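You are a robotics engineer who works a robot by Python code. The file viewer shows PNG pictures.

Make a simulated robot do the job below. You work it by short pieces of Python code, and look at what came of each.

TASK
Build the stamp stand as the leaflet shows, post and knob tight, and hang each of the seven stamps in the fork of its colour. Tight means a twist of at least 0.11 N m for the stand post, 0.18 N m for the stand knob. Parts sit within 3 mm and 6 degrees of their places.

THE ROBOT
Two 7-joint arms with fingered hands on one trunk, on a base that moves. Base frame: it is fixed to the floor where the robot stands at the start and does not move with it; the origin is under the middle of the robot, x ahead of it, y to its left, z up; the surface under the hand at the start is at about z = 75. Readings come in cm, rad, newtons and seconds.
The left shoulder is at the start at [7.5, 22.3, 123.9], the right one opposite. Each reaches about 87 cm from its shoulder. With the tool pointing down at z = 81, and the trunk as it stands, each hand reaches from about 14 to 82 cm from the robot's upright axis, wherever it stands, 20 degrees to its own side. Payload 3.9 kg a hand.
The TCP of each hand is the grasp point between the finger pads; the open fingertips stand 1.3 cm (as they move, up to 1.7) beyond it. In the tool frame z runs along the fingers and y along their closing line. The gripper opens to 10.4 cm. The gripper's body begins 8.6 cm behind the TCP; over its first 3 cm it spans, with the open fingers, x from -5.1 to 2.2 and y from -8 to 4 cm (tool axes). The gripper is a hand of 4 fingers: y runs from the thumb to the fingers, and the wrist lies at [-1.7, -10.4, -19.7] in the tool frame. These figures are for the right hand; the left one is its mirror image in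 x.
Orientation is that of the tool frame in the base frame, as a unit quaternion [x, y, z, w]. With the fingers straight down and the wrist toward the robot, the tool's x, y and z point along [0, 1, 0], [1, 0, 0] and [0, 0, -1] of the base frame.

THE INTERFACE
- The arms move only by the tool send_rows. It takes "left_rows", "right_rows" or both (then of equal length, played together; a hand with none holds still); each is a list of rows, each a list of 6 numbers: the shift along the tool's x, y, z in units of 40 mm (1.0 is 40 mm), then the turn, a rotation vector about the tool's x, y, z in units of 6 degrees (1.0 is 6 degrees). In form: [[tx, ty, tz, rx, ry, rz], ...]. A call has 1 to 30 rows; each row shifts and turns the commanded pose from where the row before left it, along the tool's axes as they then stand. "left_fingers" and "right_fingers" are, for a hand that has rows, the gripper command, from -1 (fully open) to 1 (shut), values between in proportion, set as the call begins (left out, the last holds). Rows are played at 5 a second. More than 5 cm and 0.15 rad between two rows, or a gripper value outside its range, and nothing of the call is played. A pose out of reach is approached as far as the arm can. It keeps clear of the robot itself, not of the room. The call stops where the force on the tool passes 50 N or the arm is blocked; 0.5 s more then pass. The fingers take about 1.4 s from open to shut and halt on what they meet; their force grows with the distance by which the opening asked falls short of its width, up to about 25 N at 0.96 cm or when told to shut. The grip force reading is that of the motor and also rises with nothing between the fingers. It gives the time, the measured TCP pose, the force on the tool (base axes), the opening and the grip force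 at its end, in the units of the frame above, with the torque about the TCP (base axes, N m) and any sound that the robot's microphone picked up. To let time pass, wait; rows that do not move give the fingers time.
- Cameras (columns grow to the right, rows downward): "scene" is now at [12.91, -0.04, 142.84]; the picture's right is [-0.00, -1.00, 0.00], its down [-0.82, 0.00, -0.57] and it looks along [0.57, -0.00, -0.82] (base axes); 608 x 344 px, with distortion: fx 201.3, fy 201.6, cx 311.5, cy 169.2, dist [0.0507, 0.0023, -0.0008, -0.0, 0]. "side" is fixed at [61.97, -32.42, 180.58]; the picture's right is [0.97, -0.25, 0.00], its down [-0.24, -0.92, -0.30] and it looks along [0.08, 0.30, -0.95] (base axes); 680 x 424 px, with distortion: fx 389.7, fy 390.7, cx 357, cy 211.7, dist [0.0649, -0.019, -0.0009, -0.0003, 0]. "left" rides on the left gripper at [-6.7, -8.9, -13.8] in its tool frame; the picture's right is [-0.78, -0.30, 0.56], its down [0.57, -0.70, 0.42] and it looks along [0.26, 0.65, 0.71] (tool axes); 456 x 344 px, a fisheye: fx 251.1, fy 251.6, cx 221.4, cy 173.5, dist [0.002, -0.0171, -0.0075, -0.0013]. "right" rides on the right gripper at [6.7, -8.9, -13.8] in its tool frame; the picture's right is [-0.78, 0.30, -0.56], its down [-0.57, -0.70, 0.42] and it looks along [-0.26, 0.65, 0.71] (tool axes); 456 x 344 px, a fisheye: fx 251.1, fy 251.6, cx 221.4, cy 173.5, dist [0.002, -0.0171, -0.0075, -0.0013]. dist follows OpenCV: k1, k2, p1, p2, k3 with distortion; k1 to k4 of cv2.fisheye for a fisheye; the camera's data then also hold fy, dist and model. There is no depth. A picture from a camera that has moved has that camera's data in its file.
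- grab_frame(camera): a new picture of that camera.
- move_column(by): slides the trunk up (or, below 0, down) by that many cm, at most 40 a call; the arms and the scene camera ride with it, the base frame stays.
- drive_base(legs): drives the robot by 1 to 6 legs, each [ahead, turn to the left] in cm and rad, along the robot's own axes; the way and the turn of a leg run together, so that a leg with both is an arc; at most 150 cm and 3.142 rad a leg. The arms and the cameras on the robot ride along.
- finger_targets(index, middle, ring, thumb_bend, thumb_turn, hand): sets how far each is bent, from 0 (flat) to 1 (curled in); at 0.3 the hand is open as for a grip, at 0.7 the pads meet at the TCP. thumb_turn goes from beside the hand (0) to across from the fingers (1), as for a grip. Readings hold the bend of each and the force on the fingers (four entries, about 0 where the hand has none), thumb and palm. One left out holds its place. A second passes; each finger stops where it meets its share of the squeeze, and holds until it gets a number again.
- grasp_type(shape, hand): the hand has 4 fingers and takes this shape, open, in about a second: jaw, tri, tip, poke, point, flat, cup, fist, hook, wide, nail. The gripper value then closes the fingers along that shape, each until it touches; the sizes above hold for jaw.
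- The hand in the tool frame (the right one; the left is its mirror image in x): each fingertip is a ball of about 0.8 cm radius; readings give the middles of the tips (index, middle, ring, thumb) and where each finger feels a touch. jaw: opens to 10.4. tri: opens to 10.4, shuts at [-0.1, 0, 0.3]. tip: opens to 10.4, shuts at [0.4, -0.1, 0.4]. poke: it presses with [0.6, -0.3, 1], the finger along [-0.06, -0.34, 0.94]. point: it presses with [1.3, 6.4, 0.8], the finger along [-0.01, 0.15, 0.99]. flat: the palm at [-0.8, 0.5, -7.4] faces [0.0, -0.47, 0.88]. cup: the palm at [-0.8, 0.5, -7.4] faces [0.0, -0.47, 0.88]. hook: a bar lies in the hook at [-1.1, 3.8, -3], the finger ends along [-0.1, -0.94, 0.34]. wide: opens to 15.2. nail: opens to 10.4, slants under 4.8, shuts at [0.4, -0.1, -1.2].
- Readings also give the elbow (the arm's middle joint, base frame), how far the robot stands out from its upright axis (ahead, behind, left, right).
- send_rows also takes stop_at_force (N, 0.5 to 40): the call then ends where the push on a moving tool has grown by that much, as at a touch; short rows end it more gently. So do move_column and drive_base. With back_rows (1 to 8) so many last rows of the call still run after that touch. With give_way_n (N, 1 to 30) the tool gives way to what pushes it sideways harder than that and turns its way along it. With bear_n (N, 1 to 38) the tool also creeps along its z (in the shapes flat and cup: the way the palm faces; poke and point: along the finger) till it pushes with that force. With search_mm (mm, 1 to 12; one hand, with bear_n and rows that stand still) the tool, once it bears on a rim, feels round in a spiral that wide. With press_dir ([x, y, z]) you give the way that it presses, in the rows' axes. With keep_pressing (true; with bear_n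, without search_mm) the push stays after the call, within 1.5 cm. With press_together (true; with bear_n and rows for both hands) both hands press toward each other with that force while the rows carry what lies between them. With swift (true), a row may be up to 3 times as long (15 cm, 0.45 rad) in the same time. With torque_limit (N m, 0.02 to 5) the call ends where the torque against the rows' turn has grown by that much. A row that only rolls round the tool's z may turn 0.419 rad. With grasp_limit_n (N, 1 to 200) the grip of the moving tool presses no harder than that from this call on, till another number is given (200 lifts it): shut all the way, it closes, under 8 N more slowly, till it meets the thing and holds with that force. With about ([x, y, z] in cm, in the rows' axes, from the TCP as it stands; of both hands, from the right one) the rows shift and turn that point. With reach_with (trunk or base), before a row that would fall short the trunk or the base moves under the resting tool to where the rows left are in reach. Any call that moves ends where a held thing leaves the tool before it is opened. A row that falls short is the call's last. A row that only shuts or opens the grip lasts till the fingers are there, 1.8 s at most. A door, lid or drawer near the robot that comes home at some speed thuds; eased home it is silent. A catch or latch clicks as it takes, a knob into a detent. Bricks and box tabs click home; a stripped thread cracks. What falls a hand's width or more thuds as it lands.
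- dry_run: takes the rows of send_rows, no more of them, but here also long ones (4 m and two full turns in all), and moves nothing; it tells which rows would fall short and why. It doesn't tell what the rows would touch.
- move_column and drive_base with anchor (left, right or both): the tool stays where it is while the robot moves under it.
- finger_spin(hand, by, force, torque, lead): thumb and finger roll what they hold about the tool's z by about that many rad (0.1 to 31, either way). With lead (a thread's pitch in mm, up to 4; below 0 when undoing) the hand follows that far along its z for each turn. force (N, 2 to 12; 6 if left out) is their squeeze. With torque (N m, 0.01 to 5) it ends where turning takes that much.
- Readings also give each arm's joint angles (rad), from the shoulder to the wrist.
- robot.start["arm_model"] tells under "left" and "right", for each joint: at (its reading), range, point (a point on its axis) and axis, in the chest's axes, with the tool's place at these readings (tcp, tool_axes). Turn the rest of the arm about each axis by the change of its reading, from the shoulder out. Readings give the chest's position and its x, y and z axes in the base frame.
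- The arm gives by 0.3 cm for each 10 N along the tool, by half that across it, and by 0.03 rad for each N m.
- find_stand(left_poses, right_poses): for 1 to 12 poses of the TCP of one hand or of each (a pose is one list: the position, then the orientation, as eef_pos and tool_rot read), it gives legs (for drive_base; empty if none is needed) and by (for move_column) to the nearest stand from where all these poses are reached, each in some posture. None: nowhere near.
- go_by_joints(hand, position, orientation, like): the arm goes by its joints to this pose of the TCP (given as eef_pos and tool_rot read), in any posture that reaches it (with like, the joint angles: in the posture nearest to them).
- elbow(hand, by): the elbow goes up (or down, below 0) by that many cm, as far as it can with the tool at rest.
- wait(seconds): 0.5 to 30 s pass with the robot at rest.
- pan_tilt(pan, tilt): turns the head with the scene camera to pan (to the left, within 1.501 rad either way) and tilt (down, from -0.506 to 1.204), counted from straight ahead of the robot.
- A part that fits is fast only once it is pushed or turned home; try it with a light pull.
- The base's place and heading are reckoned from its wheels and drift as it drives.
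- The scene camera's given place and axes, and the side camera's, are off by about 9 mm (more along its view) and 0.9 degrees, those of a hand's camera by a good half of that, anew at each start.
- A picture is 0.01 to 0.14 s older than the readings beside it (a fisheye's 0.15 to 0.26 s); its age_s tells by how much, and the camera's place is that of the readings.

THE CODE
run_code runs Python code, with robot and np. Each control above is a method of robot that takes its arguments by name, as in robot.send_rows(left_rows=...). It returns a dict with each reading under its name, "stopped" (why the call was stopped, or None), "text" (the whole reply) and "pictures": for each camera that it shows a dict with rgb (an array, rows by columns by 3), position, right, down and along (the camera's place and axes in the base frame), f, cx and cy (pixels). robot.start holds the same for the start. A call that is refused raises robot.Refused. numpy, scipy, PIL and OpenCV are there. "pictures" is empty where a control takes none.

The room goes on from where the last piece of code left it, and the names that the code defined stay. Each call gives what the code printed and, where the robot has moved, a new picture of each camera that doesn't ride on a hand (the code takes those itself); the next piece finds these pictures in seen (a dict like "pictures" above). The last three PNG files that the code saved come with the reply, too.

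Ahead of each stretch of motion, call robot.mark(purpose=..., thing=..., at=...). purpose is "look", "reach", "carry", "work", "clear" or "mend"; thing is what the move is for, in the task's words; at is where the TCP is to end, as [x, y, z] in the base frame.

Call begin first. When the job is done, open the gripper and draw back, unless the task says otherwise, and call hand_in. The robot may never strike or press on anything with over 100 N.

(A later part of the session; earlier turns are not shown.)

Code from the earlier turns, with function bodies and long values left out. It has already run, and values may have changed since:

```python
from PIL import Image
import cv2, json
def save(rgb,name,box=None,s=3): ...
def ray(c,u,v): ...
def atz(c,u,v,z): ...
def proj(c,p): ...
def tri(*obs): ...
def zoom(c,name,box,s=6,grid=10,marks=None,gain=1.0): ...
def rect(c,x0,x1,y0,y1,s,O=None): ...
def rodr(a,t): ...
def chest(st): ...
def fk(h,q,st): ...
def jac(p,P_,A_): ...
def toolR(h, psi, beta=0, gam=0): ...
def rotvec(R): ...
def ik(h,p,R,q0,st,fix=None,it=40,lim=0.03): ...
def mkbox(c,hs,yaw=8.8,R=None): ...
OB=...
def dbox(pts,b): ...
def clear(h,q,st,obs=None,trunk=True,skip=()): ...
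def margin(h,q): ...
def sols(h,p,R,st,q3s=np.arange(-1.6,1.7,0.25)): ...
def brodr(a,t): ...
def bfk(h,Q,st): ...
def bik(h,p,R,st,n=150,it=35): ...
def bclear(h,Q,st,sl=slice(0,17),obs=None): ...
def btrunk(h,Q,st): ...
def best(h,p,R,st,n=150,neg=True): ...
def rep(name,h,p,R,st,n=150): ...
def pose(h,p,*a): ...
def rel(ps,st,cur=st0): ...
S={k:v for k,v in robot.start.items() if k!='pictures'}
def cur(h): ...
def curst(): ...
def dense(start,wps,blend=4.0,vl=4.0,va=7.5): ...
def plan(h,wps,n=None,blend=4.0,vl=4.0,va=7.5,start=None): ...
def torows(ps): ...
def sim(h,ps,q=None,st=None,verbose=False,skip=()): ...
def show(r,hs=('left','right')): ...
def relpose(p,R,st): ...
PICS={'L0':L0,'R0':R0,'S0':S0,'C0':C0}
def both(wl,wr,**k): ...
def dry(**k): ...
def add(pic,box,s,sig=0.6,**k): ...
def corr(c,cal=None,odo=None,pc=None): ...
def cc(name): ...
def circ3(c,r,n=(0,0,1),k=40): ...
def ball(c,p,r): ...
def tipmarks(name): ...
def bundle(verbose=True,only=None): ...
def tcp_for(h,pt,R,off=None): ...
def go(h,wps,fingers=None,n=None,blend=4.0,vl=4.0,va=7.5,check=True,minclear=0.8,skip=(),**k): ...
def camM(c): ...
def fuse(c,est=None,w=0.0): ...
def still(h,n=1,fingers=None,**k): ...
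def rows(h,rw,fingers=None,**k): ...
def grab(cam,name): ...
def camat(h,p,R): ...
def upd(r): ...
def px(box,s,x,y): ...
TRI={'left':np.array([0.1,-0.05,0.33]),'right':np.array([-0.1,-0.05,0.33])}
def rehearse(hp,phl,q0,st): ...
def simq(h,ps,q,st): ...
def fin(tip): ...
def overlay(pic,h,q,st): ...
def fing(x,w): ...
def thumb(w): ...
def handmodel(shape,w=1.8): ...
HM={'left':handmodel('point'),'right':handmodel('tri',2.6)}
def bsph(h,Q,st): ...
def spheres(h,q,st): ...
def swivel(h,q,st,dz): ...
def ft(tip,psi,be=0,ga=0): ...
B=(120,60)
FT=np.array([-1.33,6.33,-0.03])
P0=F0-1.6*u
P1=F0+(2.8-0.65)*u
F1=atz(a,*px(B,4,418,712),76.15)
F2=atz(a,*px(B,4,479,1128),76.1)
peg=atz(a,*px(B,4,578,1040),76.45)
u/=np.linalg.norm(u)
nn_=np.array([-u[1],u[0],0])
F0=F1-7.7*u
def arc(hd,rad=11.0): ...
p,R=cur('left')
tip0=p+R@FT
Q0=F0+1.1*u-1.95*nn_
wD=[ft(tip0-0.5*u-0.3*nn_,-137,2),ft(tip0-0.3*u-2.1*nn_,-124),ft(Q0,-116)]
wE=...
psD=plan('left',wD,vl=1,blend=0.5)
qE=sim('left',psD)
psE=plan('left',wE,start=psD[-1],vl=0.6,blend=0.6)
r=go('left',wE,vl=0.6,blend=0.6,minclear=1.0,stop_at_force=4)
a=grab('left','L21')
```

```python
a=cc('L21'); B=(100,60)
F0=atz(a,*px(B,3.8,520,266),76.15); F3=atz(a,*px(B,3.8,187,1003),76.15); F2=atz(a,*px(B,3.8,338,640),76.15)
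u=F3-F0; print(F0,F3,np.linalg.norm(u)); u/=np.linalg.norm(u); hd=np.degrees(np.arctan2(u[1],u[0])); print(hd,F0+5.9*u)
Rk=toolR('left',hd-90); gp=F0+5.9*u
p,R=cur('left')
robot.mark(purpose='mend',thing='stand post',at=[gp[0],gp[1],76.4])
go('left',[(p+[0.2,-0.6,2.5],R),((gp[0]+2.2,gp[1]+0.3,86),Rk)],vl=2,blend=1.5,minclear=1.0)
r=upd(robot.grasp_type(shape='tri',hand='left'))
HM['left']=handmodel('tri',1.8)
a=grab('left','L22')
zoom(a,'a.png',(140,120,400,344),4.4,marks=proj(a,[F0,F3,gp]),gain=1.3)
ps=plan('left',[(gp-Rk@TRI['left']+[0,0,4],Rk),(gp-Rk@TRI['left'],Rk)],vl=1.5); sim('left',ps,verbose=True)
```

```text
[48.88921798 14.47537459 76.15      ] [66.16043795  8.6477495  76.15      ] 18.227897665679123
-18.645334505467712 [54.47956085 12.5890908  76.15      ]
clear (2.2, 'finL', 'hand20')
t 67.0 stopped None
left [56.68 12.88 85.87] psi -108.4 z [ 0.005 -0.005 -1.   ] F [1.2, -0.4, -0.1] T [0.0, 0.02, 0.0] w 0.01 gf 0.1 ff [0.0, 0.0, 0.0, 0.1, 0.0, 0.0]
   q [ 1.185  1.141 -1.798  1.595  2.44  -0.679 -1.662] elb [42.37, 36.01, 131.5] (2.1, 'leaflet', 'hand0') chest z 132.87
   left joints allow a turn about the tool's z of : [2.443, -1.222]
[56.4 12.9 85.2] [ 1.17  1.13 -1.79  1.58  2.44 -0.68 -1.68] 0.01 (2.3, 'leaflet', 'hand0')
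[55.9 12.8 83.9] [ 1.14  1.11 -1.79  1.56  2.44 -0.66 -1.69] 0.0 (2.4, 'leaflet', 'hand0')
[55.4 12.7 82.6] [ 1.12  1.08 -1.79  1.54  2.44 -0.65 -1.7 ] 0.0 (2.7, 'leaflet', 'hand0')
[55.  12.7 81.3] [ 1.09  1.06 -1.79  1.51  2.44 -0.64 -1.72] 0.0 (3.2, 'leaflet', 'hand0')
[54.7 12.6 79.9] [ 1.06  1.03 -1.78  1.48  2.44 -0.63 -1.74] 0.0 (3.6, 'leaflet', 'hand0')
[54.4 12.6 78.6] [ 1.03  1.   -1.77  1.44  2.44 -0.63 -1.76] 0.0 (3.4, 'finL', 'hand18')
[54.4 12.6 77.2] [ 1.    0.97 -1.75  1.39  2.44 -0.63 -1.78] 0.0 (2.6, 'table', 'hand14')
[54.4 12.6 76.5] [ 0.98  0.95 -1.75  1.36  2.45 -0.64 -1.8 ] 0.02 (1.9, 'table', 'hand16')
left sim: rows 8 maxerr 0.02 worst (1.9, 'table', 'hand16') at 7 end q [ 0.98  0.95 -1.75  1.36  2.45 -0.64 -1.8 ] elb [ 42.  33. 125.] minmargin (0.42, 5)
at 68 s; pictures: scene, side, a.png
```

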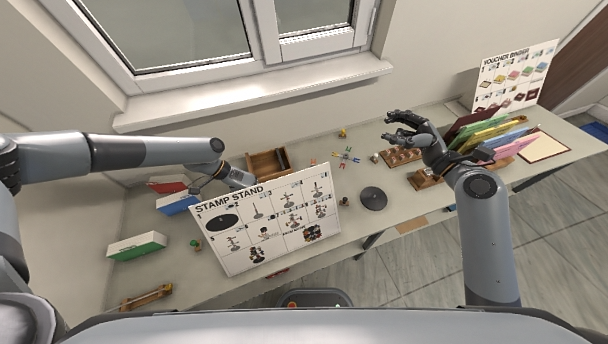

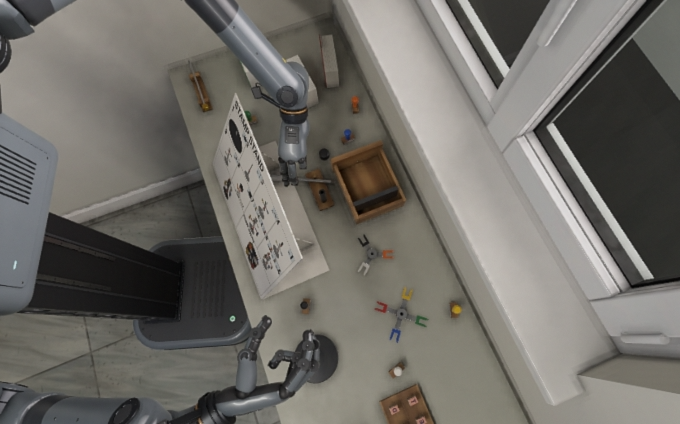

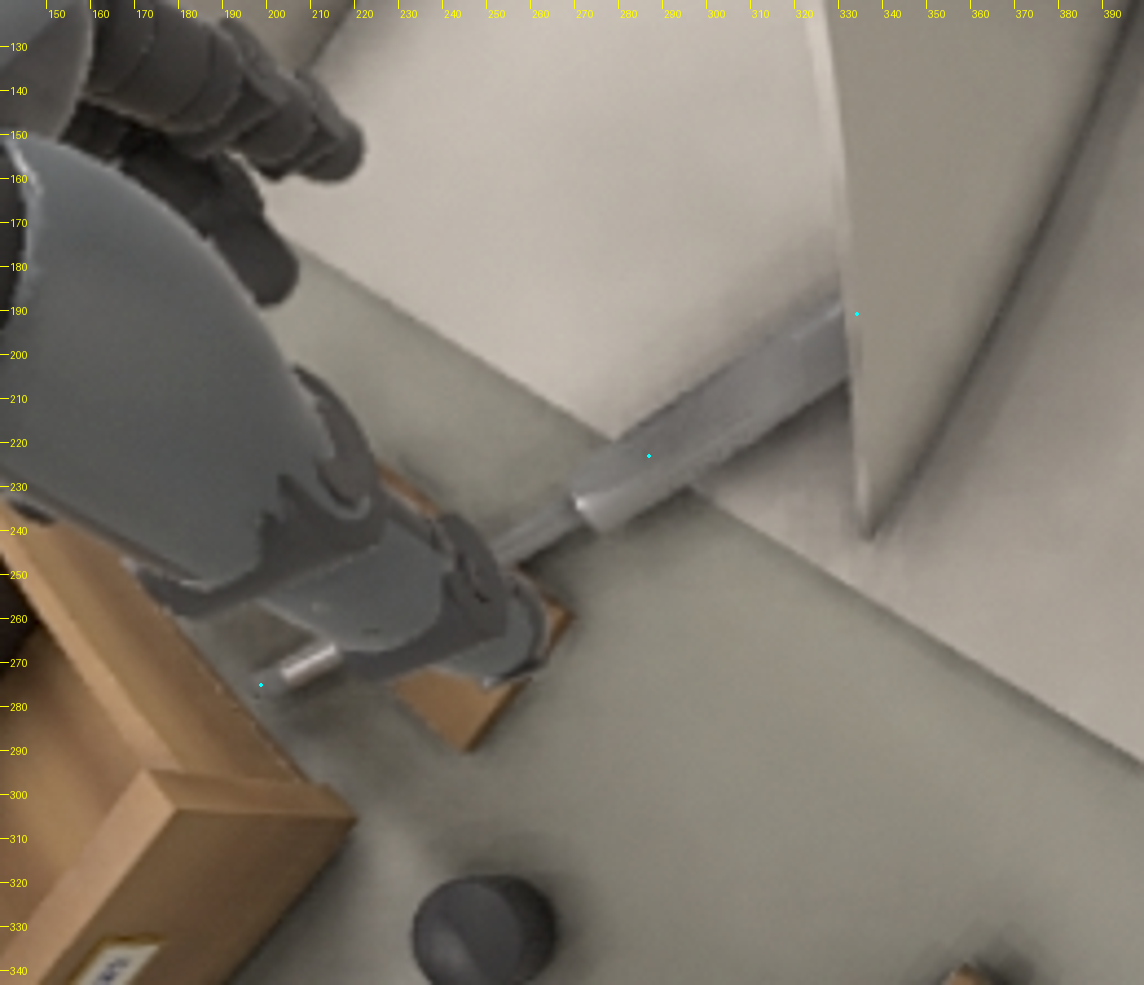

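```python
a=cc('L22'); F1=atz(a,*px((140,120),4.4,583,500),76.15); Fm=atz(a,*px((140,120),4.4,830,348),76.15); print(F1,Fm,np.degrees(np.arctan2(*(F1-Fm)[1::-1])))
gp=F1-1.85*u; tp=gp-Rk@TRI['left']; print(tp)
robot.mark(purpose='mend',thing='stand post',at=tp.tolist())
go('left',[(np.r_[tp[:2],80.5],Rk),(np.r_[tp[:2],77.4],Rk)],vl=1.5,blend=1,fingers=0.33,minclear=1.2)
go('left',[(np.r_[tp[:2],75.9],Rk)],vl=0.22,blend=0.1,stop_at_force=2.5,minclear=1.0)
a=grab('left','L23'); print(S['left_fingertips'])
zoom(a,'a.png',(160,130,340,290),6,marks=np.vstack([tipmarks('L23'),proj(a,[F1,gp])]),gain=1.3)
```

```text
[56.3217194  12.01102321 76.15      ] [49.89963997 14.46039262 76.15      ] -20.876760093653598
[54.45807825 12.58708021 76.48      ]
clear (2.3, 'leaflet', 'hand0')
t 69.9 stopped None
left [54.45 12.41 77.29] psi -108.5 z [-0.005 -0.003 -1.   ] F [0.0, 0.7, -0.6] T [0.01, -0.02, 0.02] w 3.29 gf 0.0 ff [0.0, 0.0, 0.0, 0.0, 0.0, 0.1]
   q [ 1.002  0.955 -1.759  1.372  2.459 -0.637 -1.791] elb [42.25, 33.19, 125.57] (2.8, 'table', 'hand16') chest z 133.15
   left joints allow a turn about the tool's z of : [2.618, -1.222]
clear (1.3, 'table', 'hand14')
t 71.7 stopped stopped in row 7 (left hand): the force on the tool changed by as much as was asked; the commanded pose now lies on the row's line, as far along as the tool got
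left [54.54 12.53 76.66] psi -108.6 z [-0.003  0.005 -1.   ] F [-0.8, 0.3, 0.8] T [-0.01, -0.03, 0.0] w 3.24 gf 0.1 ff [0.6, 0.0, 0.0, 0.0, 0.1, 0.0]
   q [ 0.986  0.934 -1.752  1.344  2.447 -0.639 -1.791] elb [42.51, 33.11, 125.11] (1.9, 'table', 'hand16') chest z 133.15
   left_touch : [[-1.42, 2.67, 1.3], None, None, None]
   left joints allow a turn about the tool's z of : [2.618, -1.222]
   stopped in row 7 (left hand) : the force on the tool changed by as much as was asked; the commanded pose now lies on the row's line, as far along as the tool got
[[-0.92, 2.53, 0.35], [1.08, 2.51, 0.4], [3.08, -0.69, -5.38], [0.04, -2.62, 0.29]]
at 72 s; pictures: scene, side, a.png
```

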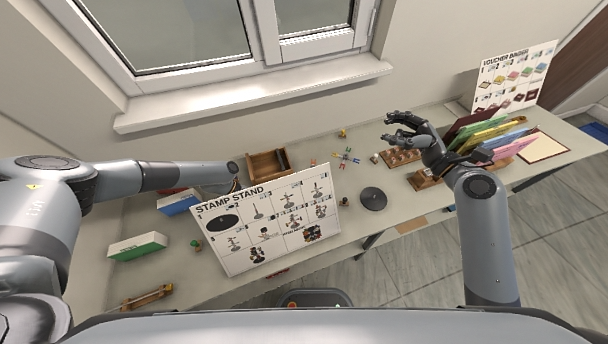

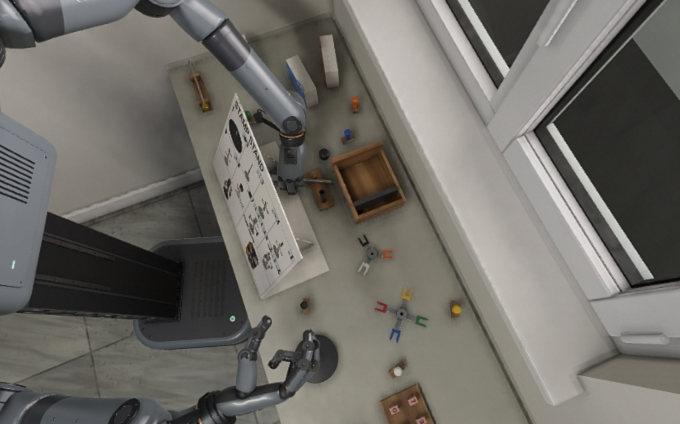

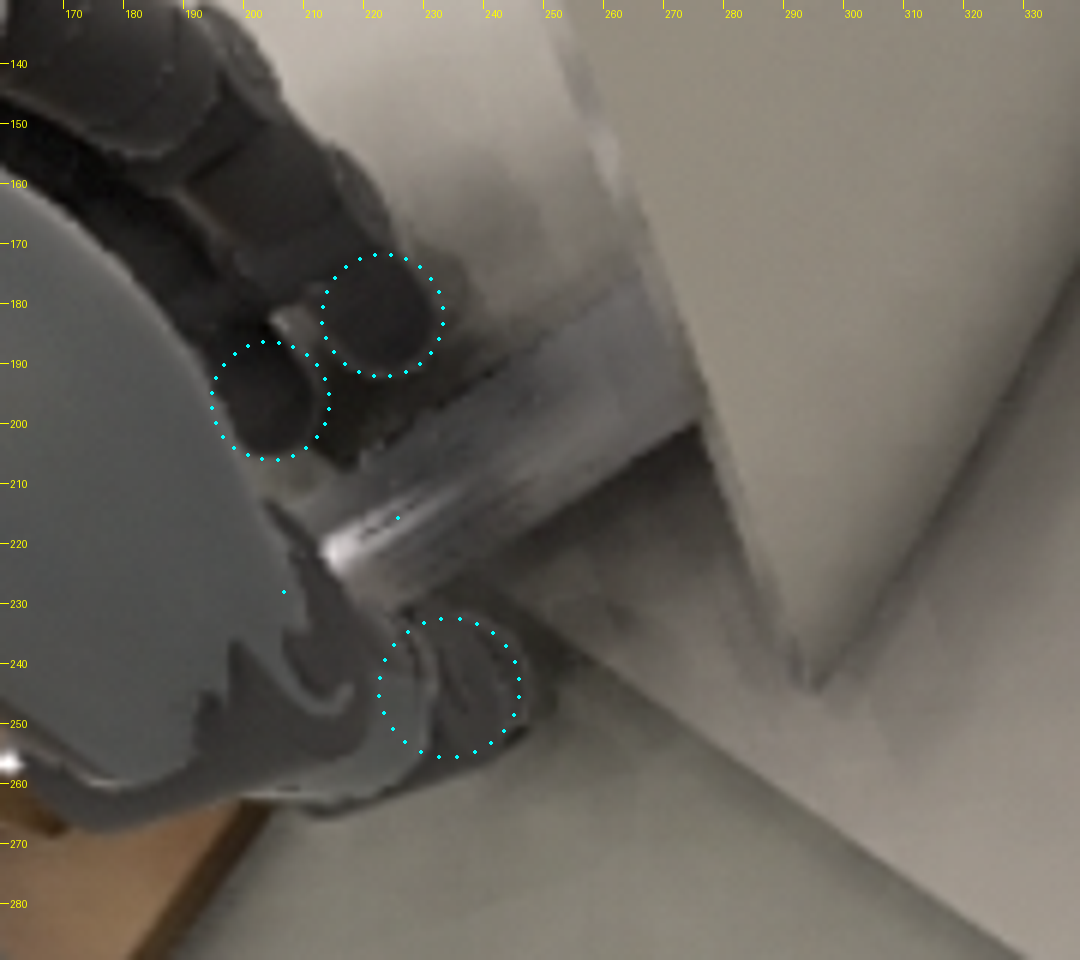

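```python
still('left',4,fingers=1,grasp_limit_n=14,bear_n=2.5)
p,R=cur('left')
robot.mark(purpose='mend',thing='stand post',at=(p+[0,0,2.5]).tolist())
go('left',[(p+[0,0,2.5]+R[:,1]*0.4,R)],vl=0.5,blend=0.1); print(S['left_fingertips'])
a=grab('left','L24')
still('left',4)
zoom(a,'a.png',(120,100,400,330),4,gain=1.3)
```

```text
t 74.2 stopped None
left [54.56 12.58 76.66] psi -108.6 z [-0.003  0.005 -1.   ] F [-0.5, 0.0, 1.2] T [0.02, 0.05, -0.02] w 1.06 gf 14.1 ff [10.5, 4.9, 0.1, 0.1, 14.0, 0.0]
   q [ 0.984  0.935 -1.751  1.344  2.445 -0.641 -1.789] elb [42.65, 33.31, 124.95] (1.9, 'table', 'hand16') chest z 133.14
   left_mean force : [-0.39, 0.08, 2.54]
   left_touch : [[-0.85, 0.82, 0.6], [1.03, 0.65, 0.4], None, [0.0, -1.07, 0.3]]
   right_mean force : [0.18, -0.06, 0.04]
   left joints allow a turn about the tool's z of : [2.618, -1.222]
   tips [[-0.83, 1.19, 0.52], [1.15, 1.33, 0.39], [2.98, -0.61, -6.29], [-0.02, -1.75, 0.29]]
clear (2.3, 'table', 'hand16')
t 75.9 stopped None
left [54.47 12.03 79.13] psi -108.4 z [-0.001  0.006 -1.   ] F [-0.1, 0.2, -1.8] T [0.0, 0.04, 0.02] w 1.05 gf 14.1 ff [8.6, 4.9, 0.1, 0.0, 13.7, 0.1]
   q [ 1.042  0.998 -1.777  1.456  2.421 -0.616 -1.723] elb [42.81, 33.85, 127.03] (3.8, 'leaflet', 'hand0') chest z 133.15
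   left_touch : [[-0.86, 0.72, 0.55], [1.11, 0.69, 0.35], None, [0.07, -1.13, 0.34]]
   left joints allow a turn about the tool's z of : [3.142, -1.222]
[[-0.83, 1.19, 0.52], [1.15, 1.33, 0.39], [2.99, -0.45, -6.35], [-0.02, -1.75, 0.29]]
t 76.8 stopped None
left [54.46 12.02 79.11] psi -108.6 z [-0.003  0.007 -1.   ] F [0.2, -0.9, -1.9] T [-0.05, 0.02, 0.02] w 1.05 gf 14.2 ff [8.5, 5.0, 0.0, 0.1, 13.6, 0.0]
   q [ 1.042  0.998 -1.777  1.456  2.421 -0.618 -1.724] elb [42.59, 34.21, 126.73] (3.8, 'finL', 'hand18') chest z 133.15
   left_mean force : [-0.01, -0.12, -2.07]
   left_touch : [[-0.86, 0.68, 0.51], [1.07, 0.69, 0.39], None, [0.01, -1.11, 0.31]]
   right_mean force : [0.13, -0.39, -0.11]
   left joints allow a turn about the tool's z of : [3.142, -1.222]
   tips [[-0.83, 1.19, 0.52], [1.15, 1.33, 0.39], [2.99, -0.45, -6.35], [-0.02, -1.75, 0.29]]
at 77 s; pictures: scene, side, a.png
```

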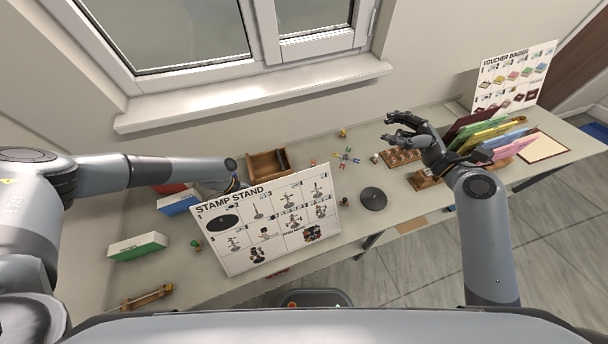

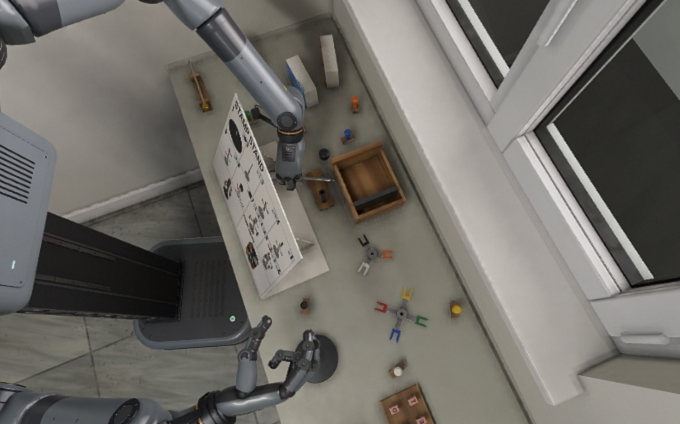

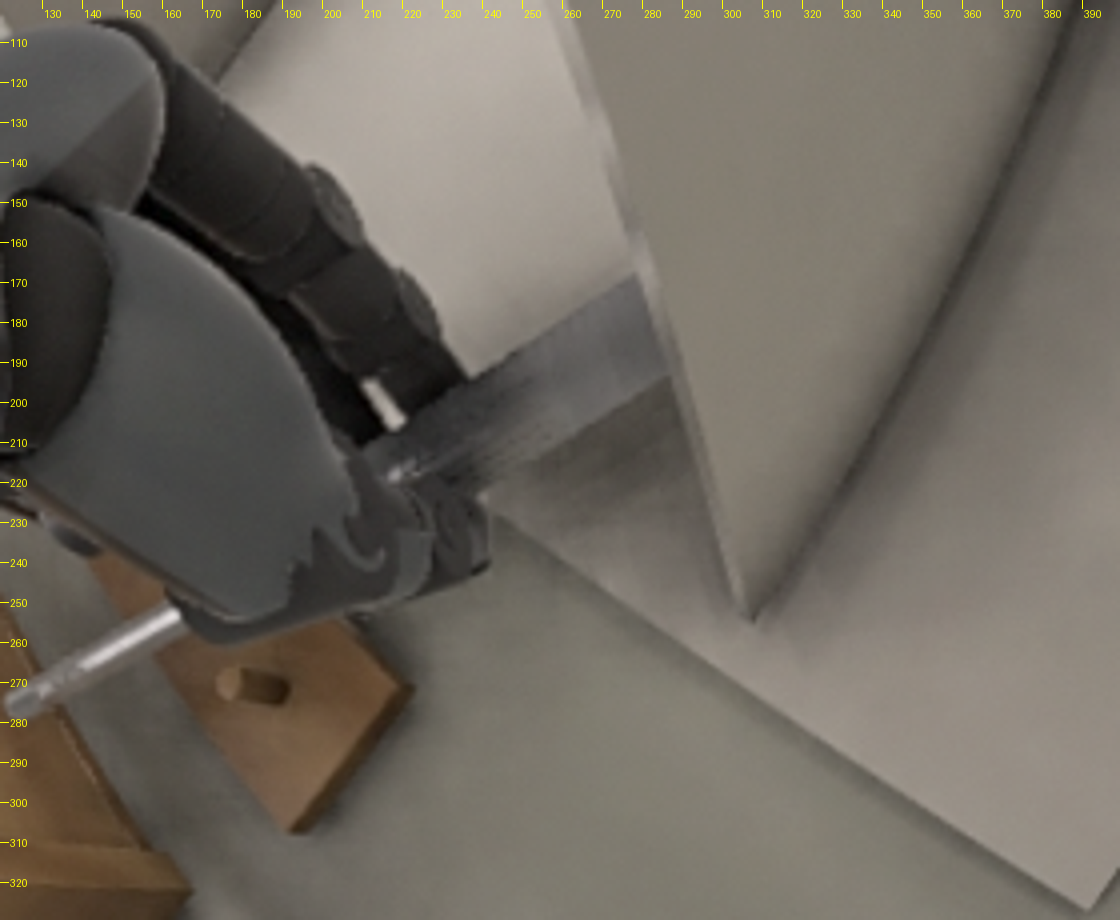

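```python
OB['plate']=mkbox((50.5,-35.6,75.4),(5.2,5.2,0.6))
HM['right']=handmodel('jaw',1.8)
for zt in (106,114,122):
  st=(5.76,-0.55,np.radians(-11.4),zt); print(zt)
  for c_,H in (((61.5,-26),90),((61.5,-27),105),((61,-29),80),((61,-30),95)):
    rep('L %s %d'%(c_,H),'left',(c_[0],c_[1],76.4),toolR('left',H-90),st,120)
st=(5.76,-0.55,np.radians(-11.4),120)
for c_,H in (((61.5,-26),90),((61.5,-27),105),((61,-30),95)): rep('R %s %d'%(c_,H),'right',(c_[0],c_[1],76.4),toolR('right',H-90),st,120)
```

```text
106
  L (61.5, -26) 90 [ 2.04  0.09 -2.18  1.44  1.43 -0.87  2.09] arm [0.] trunk [9.7] (0.0, 'leaflet', 'fore') (0.39, 3) elb [ 41.   3. 117.]
  L (61.5, -27) 105 [ 2.25 -0.28 -2.45  1.2   2.14 -0.79  2.03] arm [5.] trunk [5.4] (1.8, 'table', 'hand14') (0.11, 3) elb [ 33.  -5. 116.]
  L (61, -29) 80 [ 1.9   0.12 -2.04  1.38  1.26 -0.9   1.92] arm [0.3] trunk [10.8] (0.3, 'leaflet', 'fore') (0.52, 2) elb [ 43.   4. 114.]
  L (61, -30) 95 [ 1.93 -0.03 -2.07  1.2   1.48 -1.03  2.02] arm [3.2] trunk [9.3] (1.8, 'table', 'hand14') (0.37, 2) elb [ 41.   0. 113.]
114
  L (61.5, -26) 90 [ 1.39  0.14 -1.72  1.24  0.79 -1.23  1.9 ] arm [-0.8] trunk [12.] (-0.8, 'leaflet', 'fore') (0.54, 2) elb [ 45.   8. 108.]
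  L (61.5, -27) 105 [ 1.79 -0.14 -2.2   1.07  1.5  -1.03  2.18] arm [3.] trunk [9.2] (1.8, 'table', 'hand14') (0.26, 2) elb [ 40.  -1. 116.]
  L (61, -29) 80 [ 1.65  0.04 -2.02  1.21  1.06 -0.93  1.93] arm [0.1] trunk [11.1] (0.1, 'leaflet', 'fore') (0.44, 2) elb [ 44.   4. 114.]
  L (61, -30) 95 [ 1.56 -0.09 -1.91  1.    1.1  -1.15  1.98] arm [2.2] trunk [9.8] (1.8, 'table', 'hand14') (0.31, 2) elb [ 42.   2. 111.]
122
  L (61.5, -26) 90 [ 1.06 -0.04 -1.53  0.91  0.45 -1.17  1.74] arm [0.2] trunk [8.6] (0.2, 'leaflet', 'fore') (0.37, 2) elb [ 40.   7. 107.]
  L (61.5, -27) 105 [ 1.42 -0.26 -2.15  0.71  1.25 -1.07  2.08] arm [3.1] trunk [7.7] (1.8, 'table', 'hand14') (0.14, 2) elb [ 38.  -0. 114.]
  L (61, -29) 80 [ 1.31 -0.08 -1.91  0.9   0.81 -0.93  1.8 ] arm [0.5] trunk [9.4] (0.5, 'leaflet', 'fore') (0.32, 2) elb [ 41.   4. 112.]
  L (61, -30) 95 [ 1.31 -0.32 -2.02  0.55  1.07 -1.01  1.86] arm [3.9] trunk [6.5] (1.8, 'table', 'hand14') (0.08, 2) elb [ 36.  -1. 111.]
  R (61.5, -26) 90 [ 1.02  0.96 -1.66  1.7   0.38 -0.68  1.47] arm [6.2] trunk [19.8] (1.5, 'leaflet', 'hand0') (0.81, 4) elb [ 27. -46. 113.]
  R (61.5, -27) 105 [ 0.5   0.79 -0.91  1.67  0.59 -0.8   0.5 ] arm [6.] trunk [17.6] (1.8, 'table', 'hand11') (0.85, 4) elb [ 20. -44. 102.]
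  R (61, -30) 95 [ 0.23  0.38 -0.41  1.64  0.31 -1.05  0.22] arm [6.1] trunk [11.5] (1.8, 'table', 'hand11') (0.78, 2) elb [ 16. -35.  94.]
at 77 s; pictures: none, as the robot has not moved
```

```python
def ride(ps_end,st_a,st_b):
    Ra,ta=chest(st_a); Rb,tb=chest(st_b); return (Rb@(Ra.T@(ps_end[0]-ta))+tb, Rb@Ra.T@ps_end[1])
def postclear(h,ps,sign):
    w=(99,'')
    for p_,R_ in ps:
        pts=np.array([p_+R_@np.array([sign*d,0,0.4]) for d in np.linspace(-6,12.6,14)])
        w=min(w,min((round(float(dbox(pts,b).min())-0.8,1),k) for k,b in OB.items() if k not in('table','plate')))
    return w
p,R=cur('left'); st=curst()
w1=[(p+[0,0,6],R),((59,11,90),R),((60.5,9,105),R)]
ps1=plan('left',w1,vl=1.3,va=3,blend=3); q1=sim('left',ps1); print(postclear('left',ps1,1))
for hdg in (-25,-32):
  stb=(st[0],st[1],np.radians(hdg),st[3]); e1=ride(ps1[-1],st,stb); print(hdg,e1[0].round(1))
  for c_,H in (((61,-30),95),((61.5,-28),100)):
    Rd=toolR('left',H-90)
    ps2=plan('left',[((60,-18,106),toolR('left',-60)),((c_[0],c_[1],104),Rd)],start=e1,vl=1.5,va=4); q2=sim('left',ps2,q=q1,st=stb); print(postclear('left',ps2,1))
    for dz in (12,20):
        stc=(st[0],st[1],np.radians(hdg),st[3]-dz); e2=ride(ps2[-1],stb,stc)
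        ps3=plan('left',[((c_[0],c_[1],76.4),Rd)],start=e2,vl=1.5); q3=sim('left',ps3,q=q2,st=stc,skip=('table',))
```

```text
left sim: rows 23 maxerr 0.02 worst (1.0, 'leaflet', 'hand0') at 5 end q [ 1.56  1.31 -1.77  1.78  2.45 -0.91 -1.36] elb [ 41.  37. 141.] minmargin (0.42, 5)
(-0.3, 'drawer')
-25 [ 61.2  -4.  105. ]
left sim: rows 33 maxerr 15.32 worst (4.4, 'trunk', 'upper') at 27 end q [ 2.26 -0.01 -2.52  1.52  1.89 -0.66  2.19] elb [ 37.  -8. 148.] minmargin (0.03, 3)
(2.9, 'leaflet')
left sim: rows 12 maxerr 0.02 worst (2.8, 'plate', 'hand18') at 11 end q [ 1.76 -0.08 -2.54  1.2   1.51 -0.75  2.37] elb [ 41.  -7. 122.] minmargin (0.03, 3)
left sim: rows 7 maxerr 0.02 worst (2.8, 'plate', 'hand18') at 6 end q [ 2.04 -0.05 -2.54  1.4   1.68 -0.69  2.33] elb [ 39.  -8. 122.] minmargin (0.03, 3)
left sim: rows 35 maxerr 15.76 worst (4.4, 'trunk', 'upper') at 28 end q [ 2.26  0.03 -2.51  1.55  1.88 -0.7   2.25] elb [ 37.  -7. 148.] minmargin (0.03, 3)
(2.9, 'leaflet')
left sim: rows 12 maxerr 0.02 worst (3.1, 'leaflet', 'fore') at 11 end q [ 1.77 -0.06 -2.54  1.24  1.53 -0.78  2.43] elb [ 42.  -7. 123.] minmargin (0.03, 3)
left sim: rows 7 maxerr 0.02 worst (3.5, 'plate', 'hand18') at 6 end q [ 2.04 -0.02 -2.54  1.44  1.7  -0.72  2.38] elb [ 40.  -8. 122.] minmargin (0.03, 3)
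-32 [ 60.4 -10.8 105. ]
left sim: rows 35 maxerr 19.38 worst (4.9, 'trunk', 'upper') at 30 end q [ 2.23  0.18 -2.54  1.67  1.7  -0.69  2.33] elb [ 40.  -8. 150.] minmargin (0.03, 3)
(2.7, 'leaflet')
left sim: rows 12 maxerr 0.02 worst (2.8, 'plate', 'hand18') at 11 end q [ 1.76  0.09 -2.54  1.37  1.38 -0.76  2.51] elb [ 44.  -9. 124.] minmargin (0.03, 3)
left sim: rows 7 maxerr 0.02 worst (2.8, 'plate', 'hand18') at 6 end q [ 2.01  0.15 -2.54  1.56  1.51 -0.72  2.46] elb [ 43.  -9. 124.] minmargin (0.03, 3)
left sim: rows 36 maxerr 19.84 worst (5.0, 'trunk', 'upper') at 30 end q [ 2.23  0.22 -2.54  1.71  1.71 -0.73  2.38] elb [ 40.  -7. 150.] minmargin (0.03, 3)
(2.7, 'leaflet')
left sim: rows 12 maxerr 0.02 worst (2.7, 'leaflet', 'fore') at 11 end q [ 1.77  0.12 -2.54  1.41  1.4  -0.79  2.56] elb [ 45.  -8. 125.] minmargin (0.03, 3)
left sim: rows 7 maxerr 0.02 worst (2.9, 'leaflet', 'fore') at 6 end q [ 2.01  0.18 -2.54  1.6   1.53 -0.76  2.51] elb [ 43.  -8. 124.] minmargin (0.03, 3)
at 77 s; pictures: none, as the robot has not moved
```

```python
w1=[(p+[0,0,4.6],R),((58.7,11.3,85.5),R),((60.5,9.5,95),R),((60.5,9,105),R)]
ps1=plan('left',w1,vl=1.3,va=3,blend=1.5); q1=sim('left',ps1); print(postclear('left',ps1[4:],1))
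for de in (-16,-21):
  q1b=swivel('left',q1,st,de); print(de,q1b.round(2),clear('left',q1b,st))
  for hdg in (-24,-30):
    stb=(st[0],st[1],np.radians(hdg),st[3]); e1=ride(ps1[-1],st,stb); print(hdg,e1[0].round(1))
    c_,H=(61,-30),97
    Rd=toolR('left',H-90)
    ps2=plan('left',[((61,-18,106),toolR('left',-60)),((c_[0],c_[1],102),Rd)],start=e1,vl=1.5,va=4.5); q2=sim('left',ps2,q=q1b,st=stb); print(postclear('left',ps2,1))
    for dz in (16,):
        stc=(st[0],st[1],np.radians(hdg),st[3]-dz); e2=ride(ps2[-1],stb,stc)
        ps3=plan('left',[((c_[0],c_[1],76.4),Rd)],start=e2,vl=1.5); q3=sim('left',ps3,q=q2,st=stc,skip=('table','plate'))
```

```text
left sim: rows 24 maxerr 0.02 worst (1.7, 'leaflet', 'hand0') at 3 end q [ 1.56  1.31 -1.77  1.78  2.44 -0.91 -1.35] elb [ 41.  37. 141.] minmargin (0.42, 5)
(-0.1, 'drawer')
-16 [ 0.66  1.12 -0.63  1.82  1.84 -1.34 -1.05] (7.6, 'leaflet', 'hand14')
-24 [ 61.3  -3.1 105. ]
left sim: rows 30 maxerr 0.0 worst (6.4, 'leaflet', 'hand18') at 16 end q [ 0.96  0.16 -1.04  1.32  0.26 -1.7   1.65] elb [ 44.   4. 118.] minmargin (0.3, 6)
(3.0, 'leaflet')
left sim: rows 8 maxerr 0.02 worst (-1.6, 'finR', 'fore') at 7 end q [ 0.9   0.1  -1.15  1.11  0.22 -1.49  1.73] elb [ 42.   4. 100.] minmargin (0.32, 6)
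-30 [ 60.7  -8.8 105. ]
left sim: rows 31 maxerr 0.02 worst (5.5, 'leaflet', 'hand14') at 0 end q [ 0.89  0.3  -1.    1.45  0.26 -1.76  1.68] elb [ 46.   5. 117.] minmargin (0.25, 6)
(2.9, 'leaflet')
left sim: rows 8 maxerr 0.02 worst (-3.1, 'leaflet', 'fore') at 1 end q [ 0.82  0.24 -1.11  1.26  0.2  -1.55  1.76] elb [44.  5. 99.] minmargin (0.26, 6)
-21 [ 0.53  0.95 -0.4   1.82  1.67 -1.52 -1.01] (7.6, 'leaflet', 'hand14')
-24 [ 61.3  -3.1 105. ]
left sim: rows 30 maxerr 0.02 worst (6.4, 'leaflet', 'hand18') at 16 end q [ 0.86  0.05 -0.89  1.27  0.06 -1.71  1.52] elb [ 41.   3. 115.] minmargin (0.3, 6)
(3.0, 'leaflet')
left sim: rows 8 maxerr 0.01 worst (-1.7, 'finR', 'fore') at 7 end q [ 0.8   0.01 -0.99  1.06  0.03 -1.49  1.62] elb [39.  3. 98.] minmargin (0.31, 6)
-30 [ 60.7  -8.8 105. ]
left sim: rows 31 maxerr 0.02 worst (5.5, 'leaflet', 'hand14') at 0 end q [ 0.78  0.17 -0.83  1.4   0.05 -1.77  1.53] elb [ 43.   3. 114.] minmargin (0.24, 6)
(2.9, 'leaflet')
left sim: rows 8 maxerr 0.01 worst (-2.6, 'finR', 'fore') at 5 end q [ 0.72  0.14 -0.93  1.21  0.01 -1.55  1.63] elb [41.  4. 96.] minmargin (0.25, 6)
at 77 s; pictures: none, as the robot has not moved
```

```python
for de in (-4,-7,-10):
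  q1b=swivel('left',q1,st,de); print('de',de,q1b.round(2))
  for hdg in (-24,-30):
    stb=(st[0],st[1],np.radians(hdg),st[3]); e1=ride(ps1[-1],st,stb)
    c_,H=(61,-31),97
    Rd=toolR('left',H-90)
    ps2=plan('left',[((61,-18,105),toolR('left',-60)),((c_[0],c_[1],97),Rd)],start=e1,vl=1.5,va=4.5); q2,w_,mm,me,wt=simq('left',ps2,q1b,stb); print(' ',hdg,w_,mm,me,wt,postclear('left',ps2,1))
    for dz in (8,14):
        stc=(st[0],st[1],np.radians(hdg),st[3]-dz); e2=ride(ps2[-1],stb,stc)
        ps3=plan('left',[((c_[0],c_[1],76.4),Rd)],start=e2,vl=1.5); q3,w_,mm,me,wt=simq('left',ps3,q2,stc); print('     ',dz,q3.round(2),bclear('left',q3[None],stc).round(1),w_,mm,me,wt)
```

```text
de -4 [ 1.27  1.34 -1.42  1.81  2.25 -1.01 -1.23]
  -24 (5.2, 'leaflet', 'hand18') (0.47, 4) 0.0 13.3 (2.4, 'leaflet')
      8 [ 1.14  0.02 -1.74  0.82  0.71 -1.17  2.02] [2.6] (1.8, 'table', 'hand16') (0.42, 2) 0.0 9.6
      14 [ 1.22  0.16 -1.66  1.09  0.72 -1.31  2.03] [1.] (1.0, 'leaflet', 'fore') (0.56, 2) 0.0 11.9
  -30 (5.2, 'leaflet', 'hand18') (0.41, 4) 0.0 15.0 (2.3, 'leaflet')
      8 [ 1.1   0.22 -1.7   1.03  0.66 -1.24  2.1 ] [1.5] (1.5, 'leaflet', 'fore') (0.54, 6) 0.0 12.0
      14 [ 1.17  0.34 -1.63  1.25  0.69 -1.37  2.09] [-0.3] (-0.3, 'leaflet', 'fore') (0.54, 6) 0.0 13.8
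de -7 [ 1.08  1.32 -1.18  1.82  2.14 -1.08 -1.17]
  -24 (5.2, 'leaflet', 'hand18') (0.48, 4) 0.0 12.6 (2.4, 'leaflet')
      8 [ 1.05 -0.   -1.58  0.78  0.55 -1.21  1.94] [2.5] (1.8, 'table', 'hand16') (0.4, 2) 0.0 8.9
      14 [ 1.1   0.14 -1.49  1.06  0.55 -1.37  1.93] [0.7] (0.7, 'leaflet', 'fore') (0.51, 6) 0.0 11.1
  -30 (5.2, 'leaflet', 'hand18') (0.41, 4) 0.0 14.3 (2.3, 'leaflet')
      8 [ 1.    0.2  -1.53  1.    0.5  -1.29  2.01] [1.4] (1.4, 'leaflet', 'fore') (0.46, 6) 0.0 11.2
      14 [ 1.05  0.31 -1.46  1.22  0.53 -1.43  1.99] [-1.2] (-1.2, 'leaflet', 'fore') (0.46, 6) 0.0 13.0
de -10 [ 0.91  1.27 -0.96  1.82  2.03 -1.16 -1.11]
  -24 (5.2, 'leaflet', 'hand18') (0.45, 6) 0.0 11.6 (2.4, 'leaflet')
      8 [ 0.98 -0.03 -1.44  0.75  0.41 -1.23  1.87] [2.6] (1.8, 'table', 'hand16') (0.37, 2) 0.0 8.2
      14 [ 1.01  0.1  -1.35  1.03  0.4  -1.4   1.85] [0.7] (0.4, 'leaflet', 'fore') (0.47, 6) 0.0 10.2
  -30 (5.2, 'leaflet', 'hand18') (0.4, 6) 0.0 13.2 (2.3, 'leaflet')
      8 [ 0.92  0.16 -1.38  0.97  0.37 -1.31  1.93] [1.5] (1.5, 'leaflet', 'fore') (0.41, 6) 0.0 10.3
      14 [ 0.95  0.27 -1.31  1.19  0.39 -1.47  1.89] [-1.5] (-1.8, 'leaflet', 'fore') (0.41, 6) 0.0 12.0
at 77 s; pictures: none, as the robot has not moved
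```

```python
st=curst(); stb=(st[0],st[1],np.radians(-25),st[3])
rp=ride((np.array([50,-54,108.]),toolR('right',0)),stb,st); print(rp[0])
pl=plan('left',w1,vl=1.3,va=3,blend=1.5); pr=plan('right',[rp],n=len(pl)-1); print(len(pl),len(pr)); sim('right',pr)
robot.mark(purpose='mend',thing='stand post',at=[60.7,-32.5,76.4])
r=upd(robot.send_rows(left_rows=torows(pl),right_rows=torows(pr))); show(r); print(S['left_fingertips'],S.get('left_touch'))
a=grab('left','L25'); zoom(a,'a.png',(120,100,400,330),4,gain=1.3)
```

```text
[ 61.23712159 -42.2165409  108.        ]
25 25
right sim: rows 24 maxerr 0.01 worst (12.0, 'trunk', 'upper') at 0 end q [ 0.44  0.91 -0.27  1.79  1.   -1.24  0.06] elb [ 18. -47. 118.] minmargin (0.16, 4)
t 82.0 stopped None
left [ 60.29   9.16 104.92] psi -108.6 z [-0.001  0.008 -1.   ] F [-0.1, 1.0, -1.4] T [0.01, 0.03, -0.01] w 0.93 gf 13.7 ff [8.5, 5.1, 0.1, 0.0, 13.5, 0.0]
   q [ 1.573  1.318 -1.789  1.787  2.45  -0.902 -1.363] elb [40.35, 37.2, 141.53] (7.4, 'leaflet', 'hand14') chest z 133.13
right [ 61.24 -42.24 107.93] psi 13.5 z [-0.001 -0.002 -1.   ] F [-0.1, -0.1, 0.7] T [0.0, -0.01, 0.02] w 5.21 gf 0.0 ff [0.0, 0.0, 0.1, 0.0, 0.1, 0.0]
   q [ 0.445  0.911 -0.276  1.787  1.    -1.239  0.061] elb [17.47, -47.42, 118.53] (21.7, 'trunk', 'upper') chest z 133.13
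   left_touch : [[-0.77, 0.72, 0.51], [1.07, 0.72, 0.44], None, [0.08, -1.1, 0.39]]
   left joints allow a turn about the tool's z of : [2.443, -0.698]
   right joints allow a turn about the tool's z of : [1.745, -1.92]
[[-0.83, 1.19, 0.52], [1.15, 1.33, 0.39], [3.01, -0.43, -6.43], [0.0, -1.62, 0.28]] [[-0.77, 0.72, 0.51], [1.07, 0.72, 0.44], None, [0.08, -1.1, 0.39]]
at 82 s; pictures: scene, side, a.png
```

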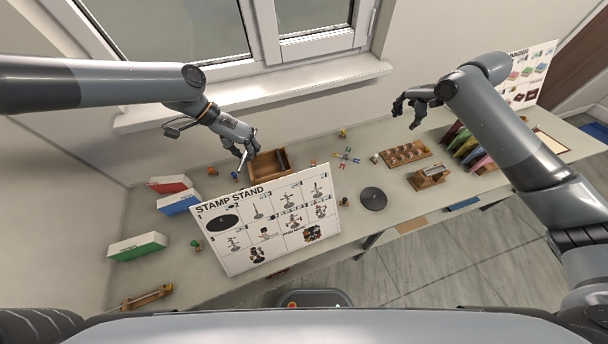

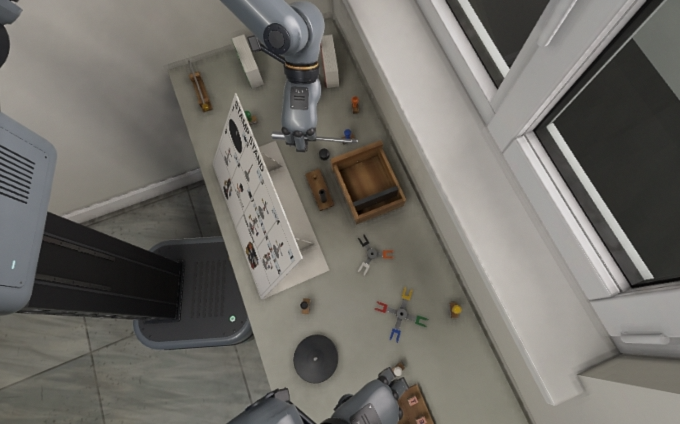

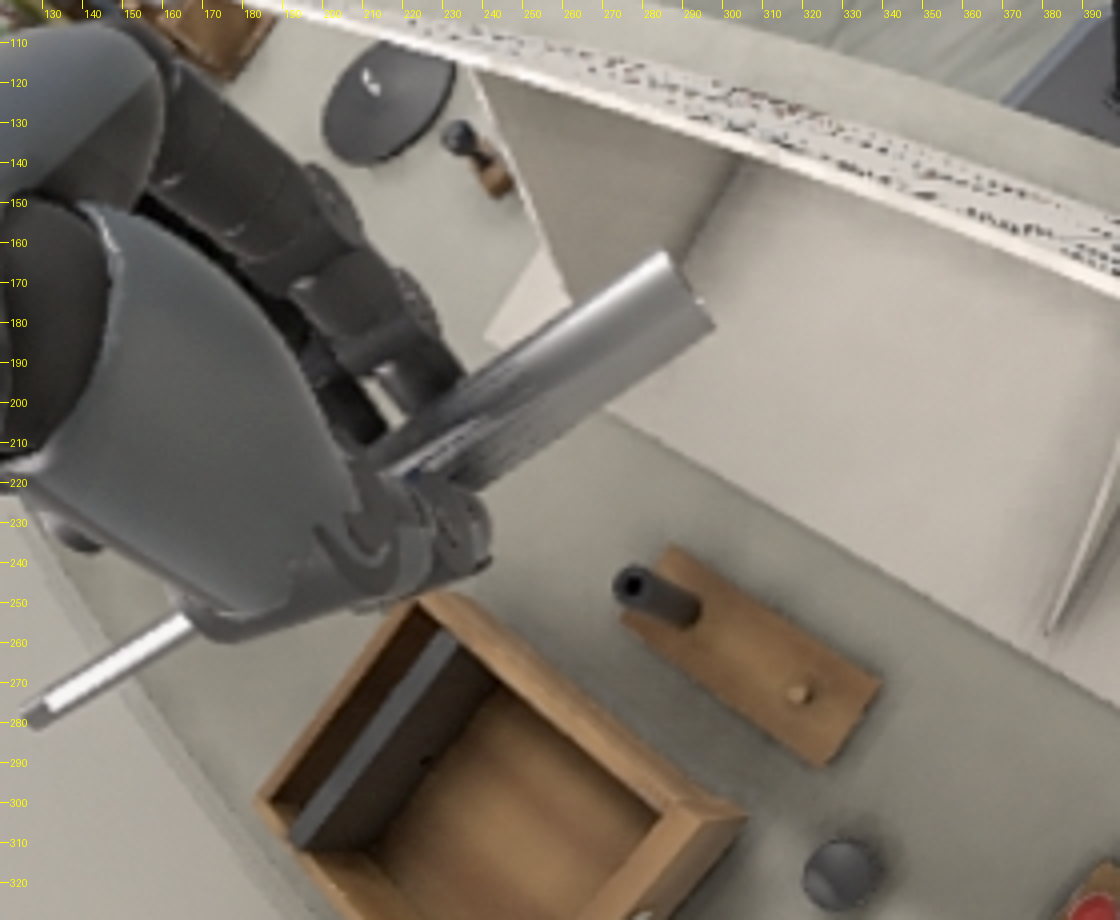

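```python
def cropz(k,box,s,gain=1.2):
    rgb=(255*(PICS[k]['rgb']/255.)**(1/gain)).astype(np.uint8)
    return cv2.resize(rgb[box[1]:box[3],box[0]:box[2]],None,fx=s,fy=s,interpolation=cv2.INTER_CUBIC)
def pair(ks,box,s,name,step=10):
    ims=[]
    for k in ks:
        im=cropz(k,box,s).copy()
        for u_ in range((box[0]//step+1)*step,box[2],step):
            for v_ in range((box[1]//step+1)*step,box[3],step):
                cv2.circle(im,(int((u_-box[0]+.5)*s),int((v_-box[1]+.5)*s)),1,(255,255,0),-1)
        ims.append(im)
    Image.fromarray(np.hstack(ims)).save(name)
pair(['L24','L25'],(200,150,300,250),6,'a.png'); pair(['L24','L25'],(110,235,190,295),7.5,'b.png')
print(PICS['L24']['tips'],PICS['L25']['tips'],S['left_bend'])
```

```text
[[-0.83  1.19  0.52]
 [ 1.15  1.33  0.39]
 [ 2.99 -0.45 -6.35]
 [-0.02 -1.75  0.29]] [[-0.83  1.19  0.52]
 [ 1.15  1.33  0.39]
 [ 3.01 -0.43 -6.43]
 [ 0.   -1.62  0.28]] [0.66, 0.66, 1.0, 0.65, 1.0]
at 82 s; pictures: a.png, b.png
```

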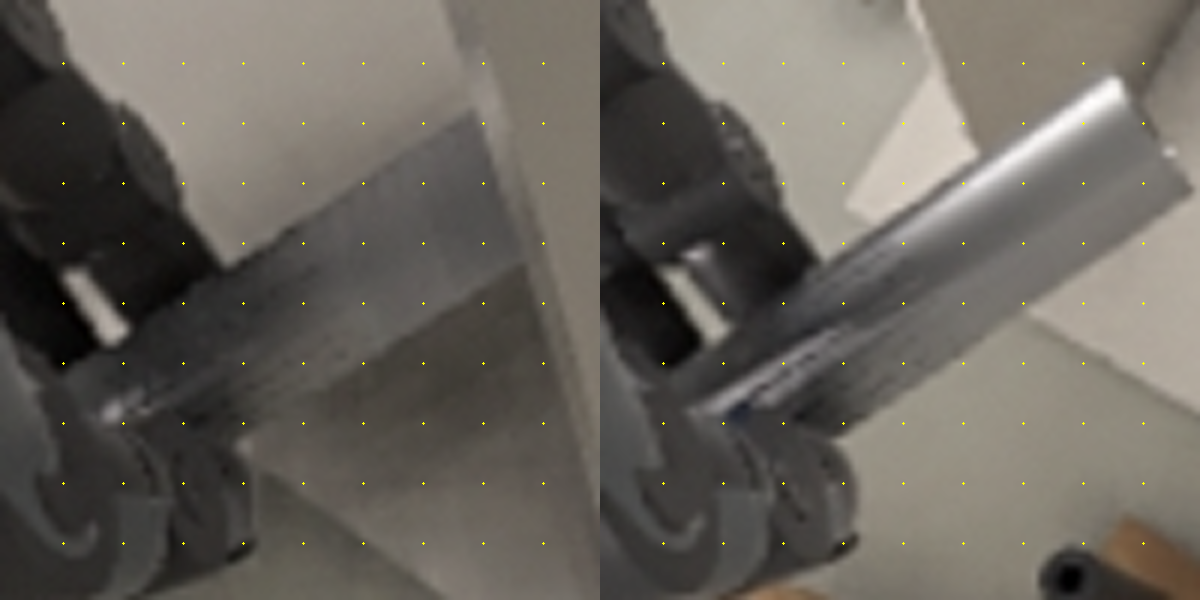

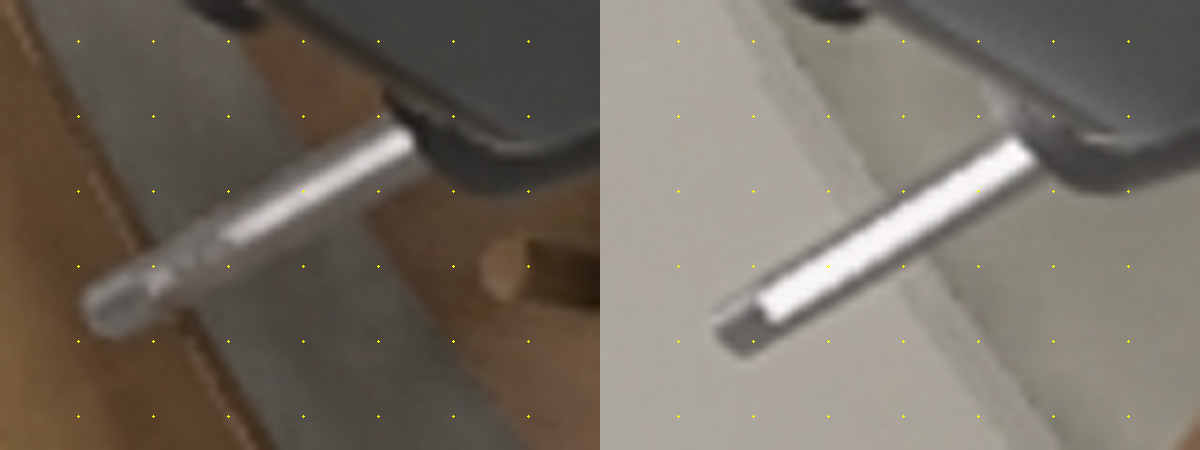

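```python
r=upd(robot.elbow(hand='left',by=-5)); assert r['stopped'] is None
r=upd(robot.drive_base(legs=[[0,-0.237]],stop_at_force=15)); show(r); print(S['robot x, y, heading'],S['chest position'],S['left_fingertips'],S.get('left_touch'))
a=grab('left','L26'); grab('right','R26'); grab('scene','C26'); grab('side','S26')
pair(['L25','L26'],(110,150,310,295),3,'a.png')
```

```text
t 85.8 stopped None
left [ 60.96  -4.36 104.88] psi -122.6 z [ 0.006  0.005 -1.   ] F [-0.1, -0.3, -2.4] T [-0.02, -0.01, 0.01] w 0.93 gf 14.1 ff [8.3, 5.9, 0.0, 0.1, 13.9, 0.0]
   q [ 1.236  1.346 -1.381  1.824  2.225 -1.004 -1.225] elb [48.22, 30.08, 136.57] (6.0, 'leaflet', 'hand14') chest z 133.32
right [ 49.32 -54.44 107.95] psi -0.6 z [-0.001  0.001 -1.   ] F [-0.9, 0.1, 0.1] T [0.01, 0.02, -0.02] w 5.21 gf 0.1 ff [0.1, 0.1, 0.1, 0.1, 0.0, 0.1]
   q [ 0.443  0.911 -0.276  1.789  1.    -1.237  0.061] elb [5.71, -49.19, 118.49] (21.7, 'trunk', 'upper') chest z 133.32
   left_touch : [[-0.79, 0.66, 0.47], [1.04, 0.71, 0.41], None, [-0.01, -1.17, 0.41]]
[5.88, -0.41, -0.447] [5.68, -0.56, 133.32] [[-0.83, 1.19, 0.52], [1.15, 1.33, 0.39], [3.01, -0.43, -6.43], [0.0, -1.62, 0.28]] [[-0.79, 0.66, 0.47], [1.04, 0.71, 0.41], None, [-0.01, -1.17, 0.41]]
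at 86 s; pictures: scene, side, a.png
```

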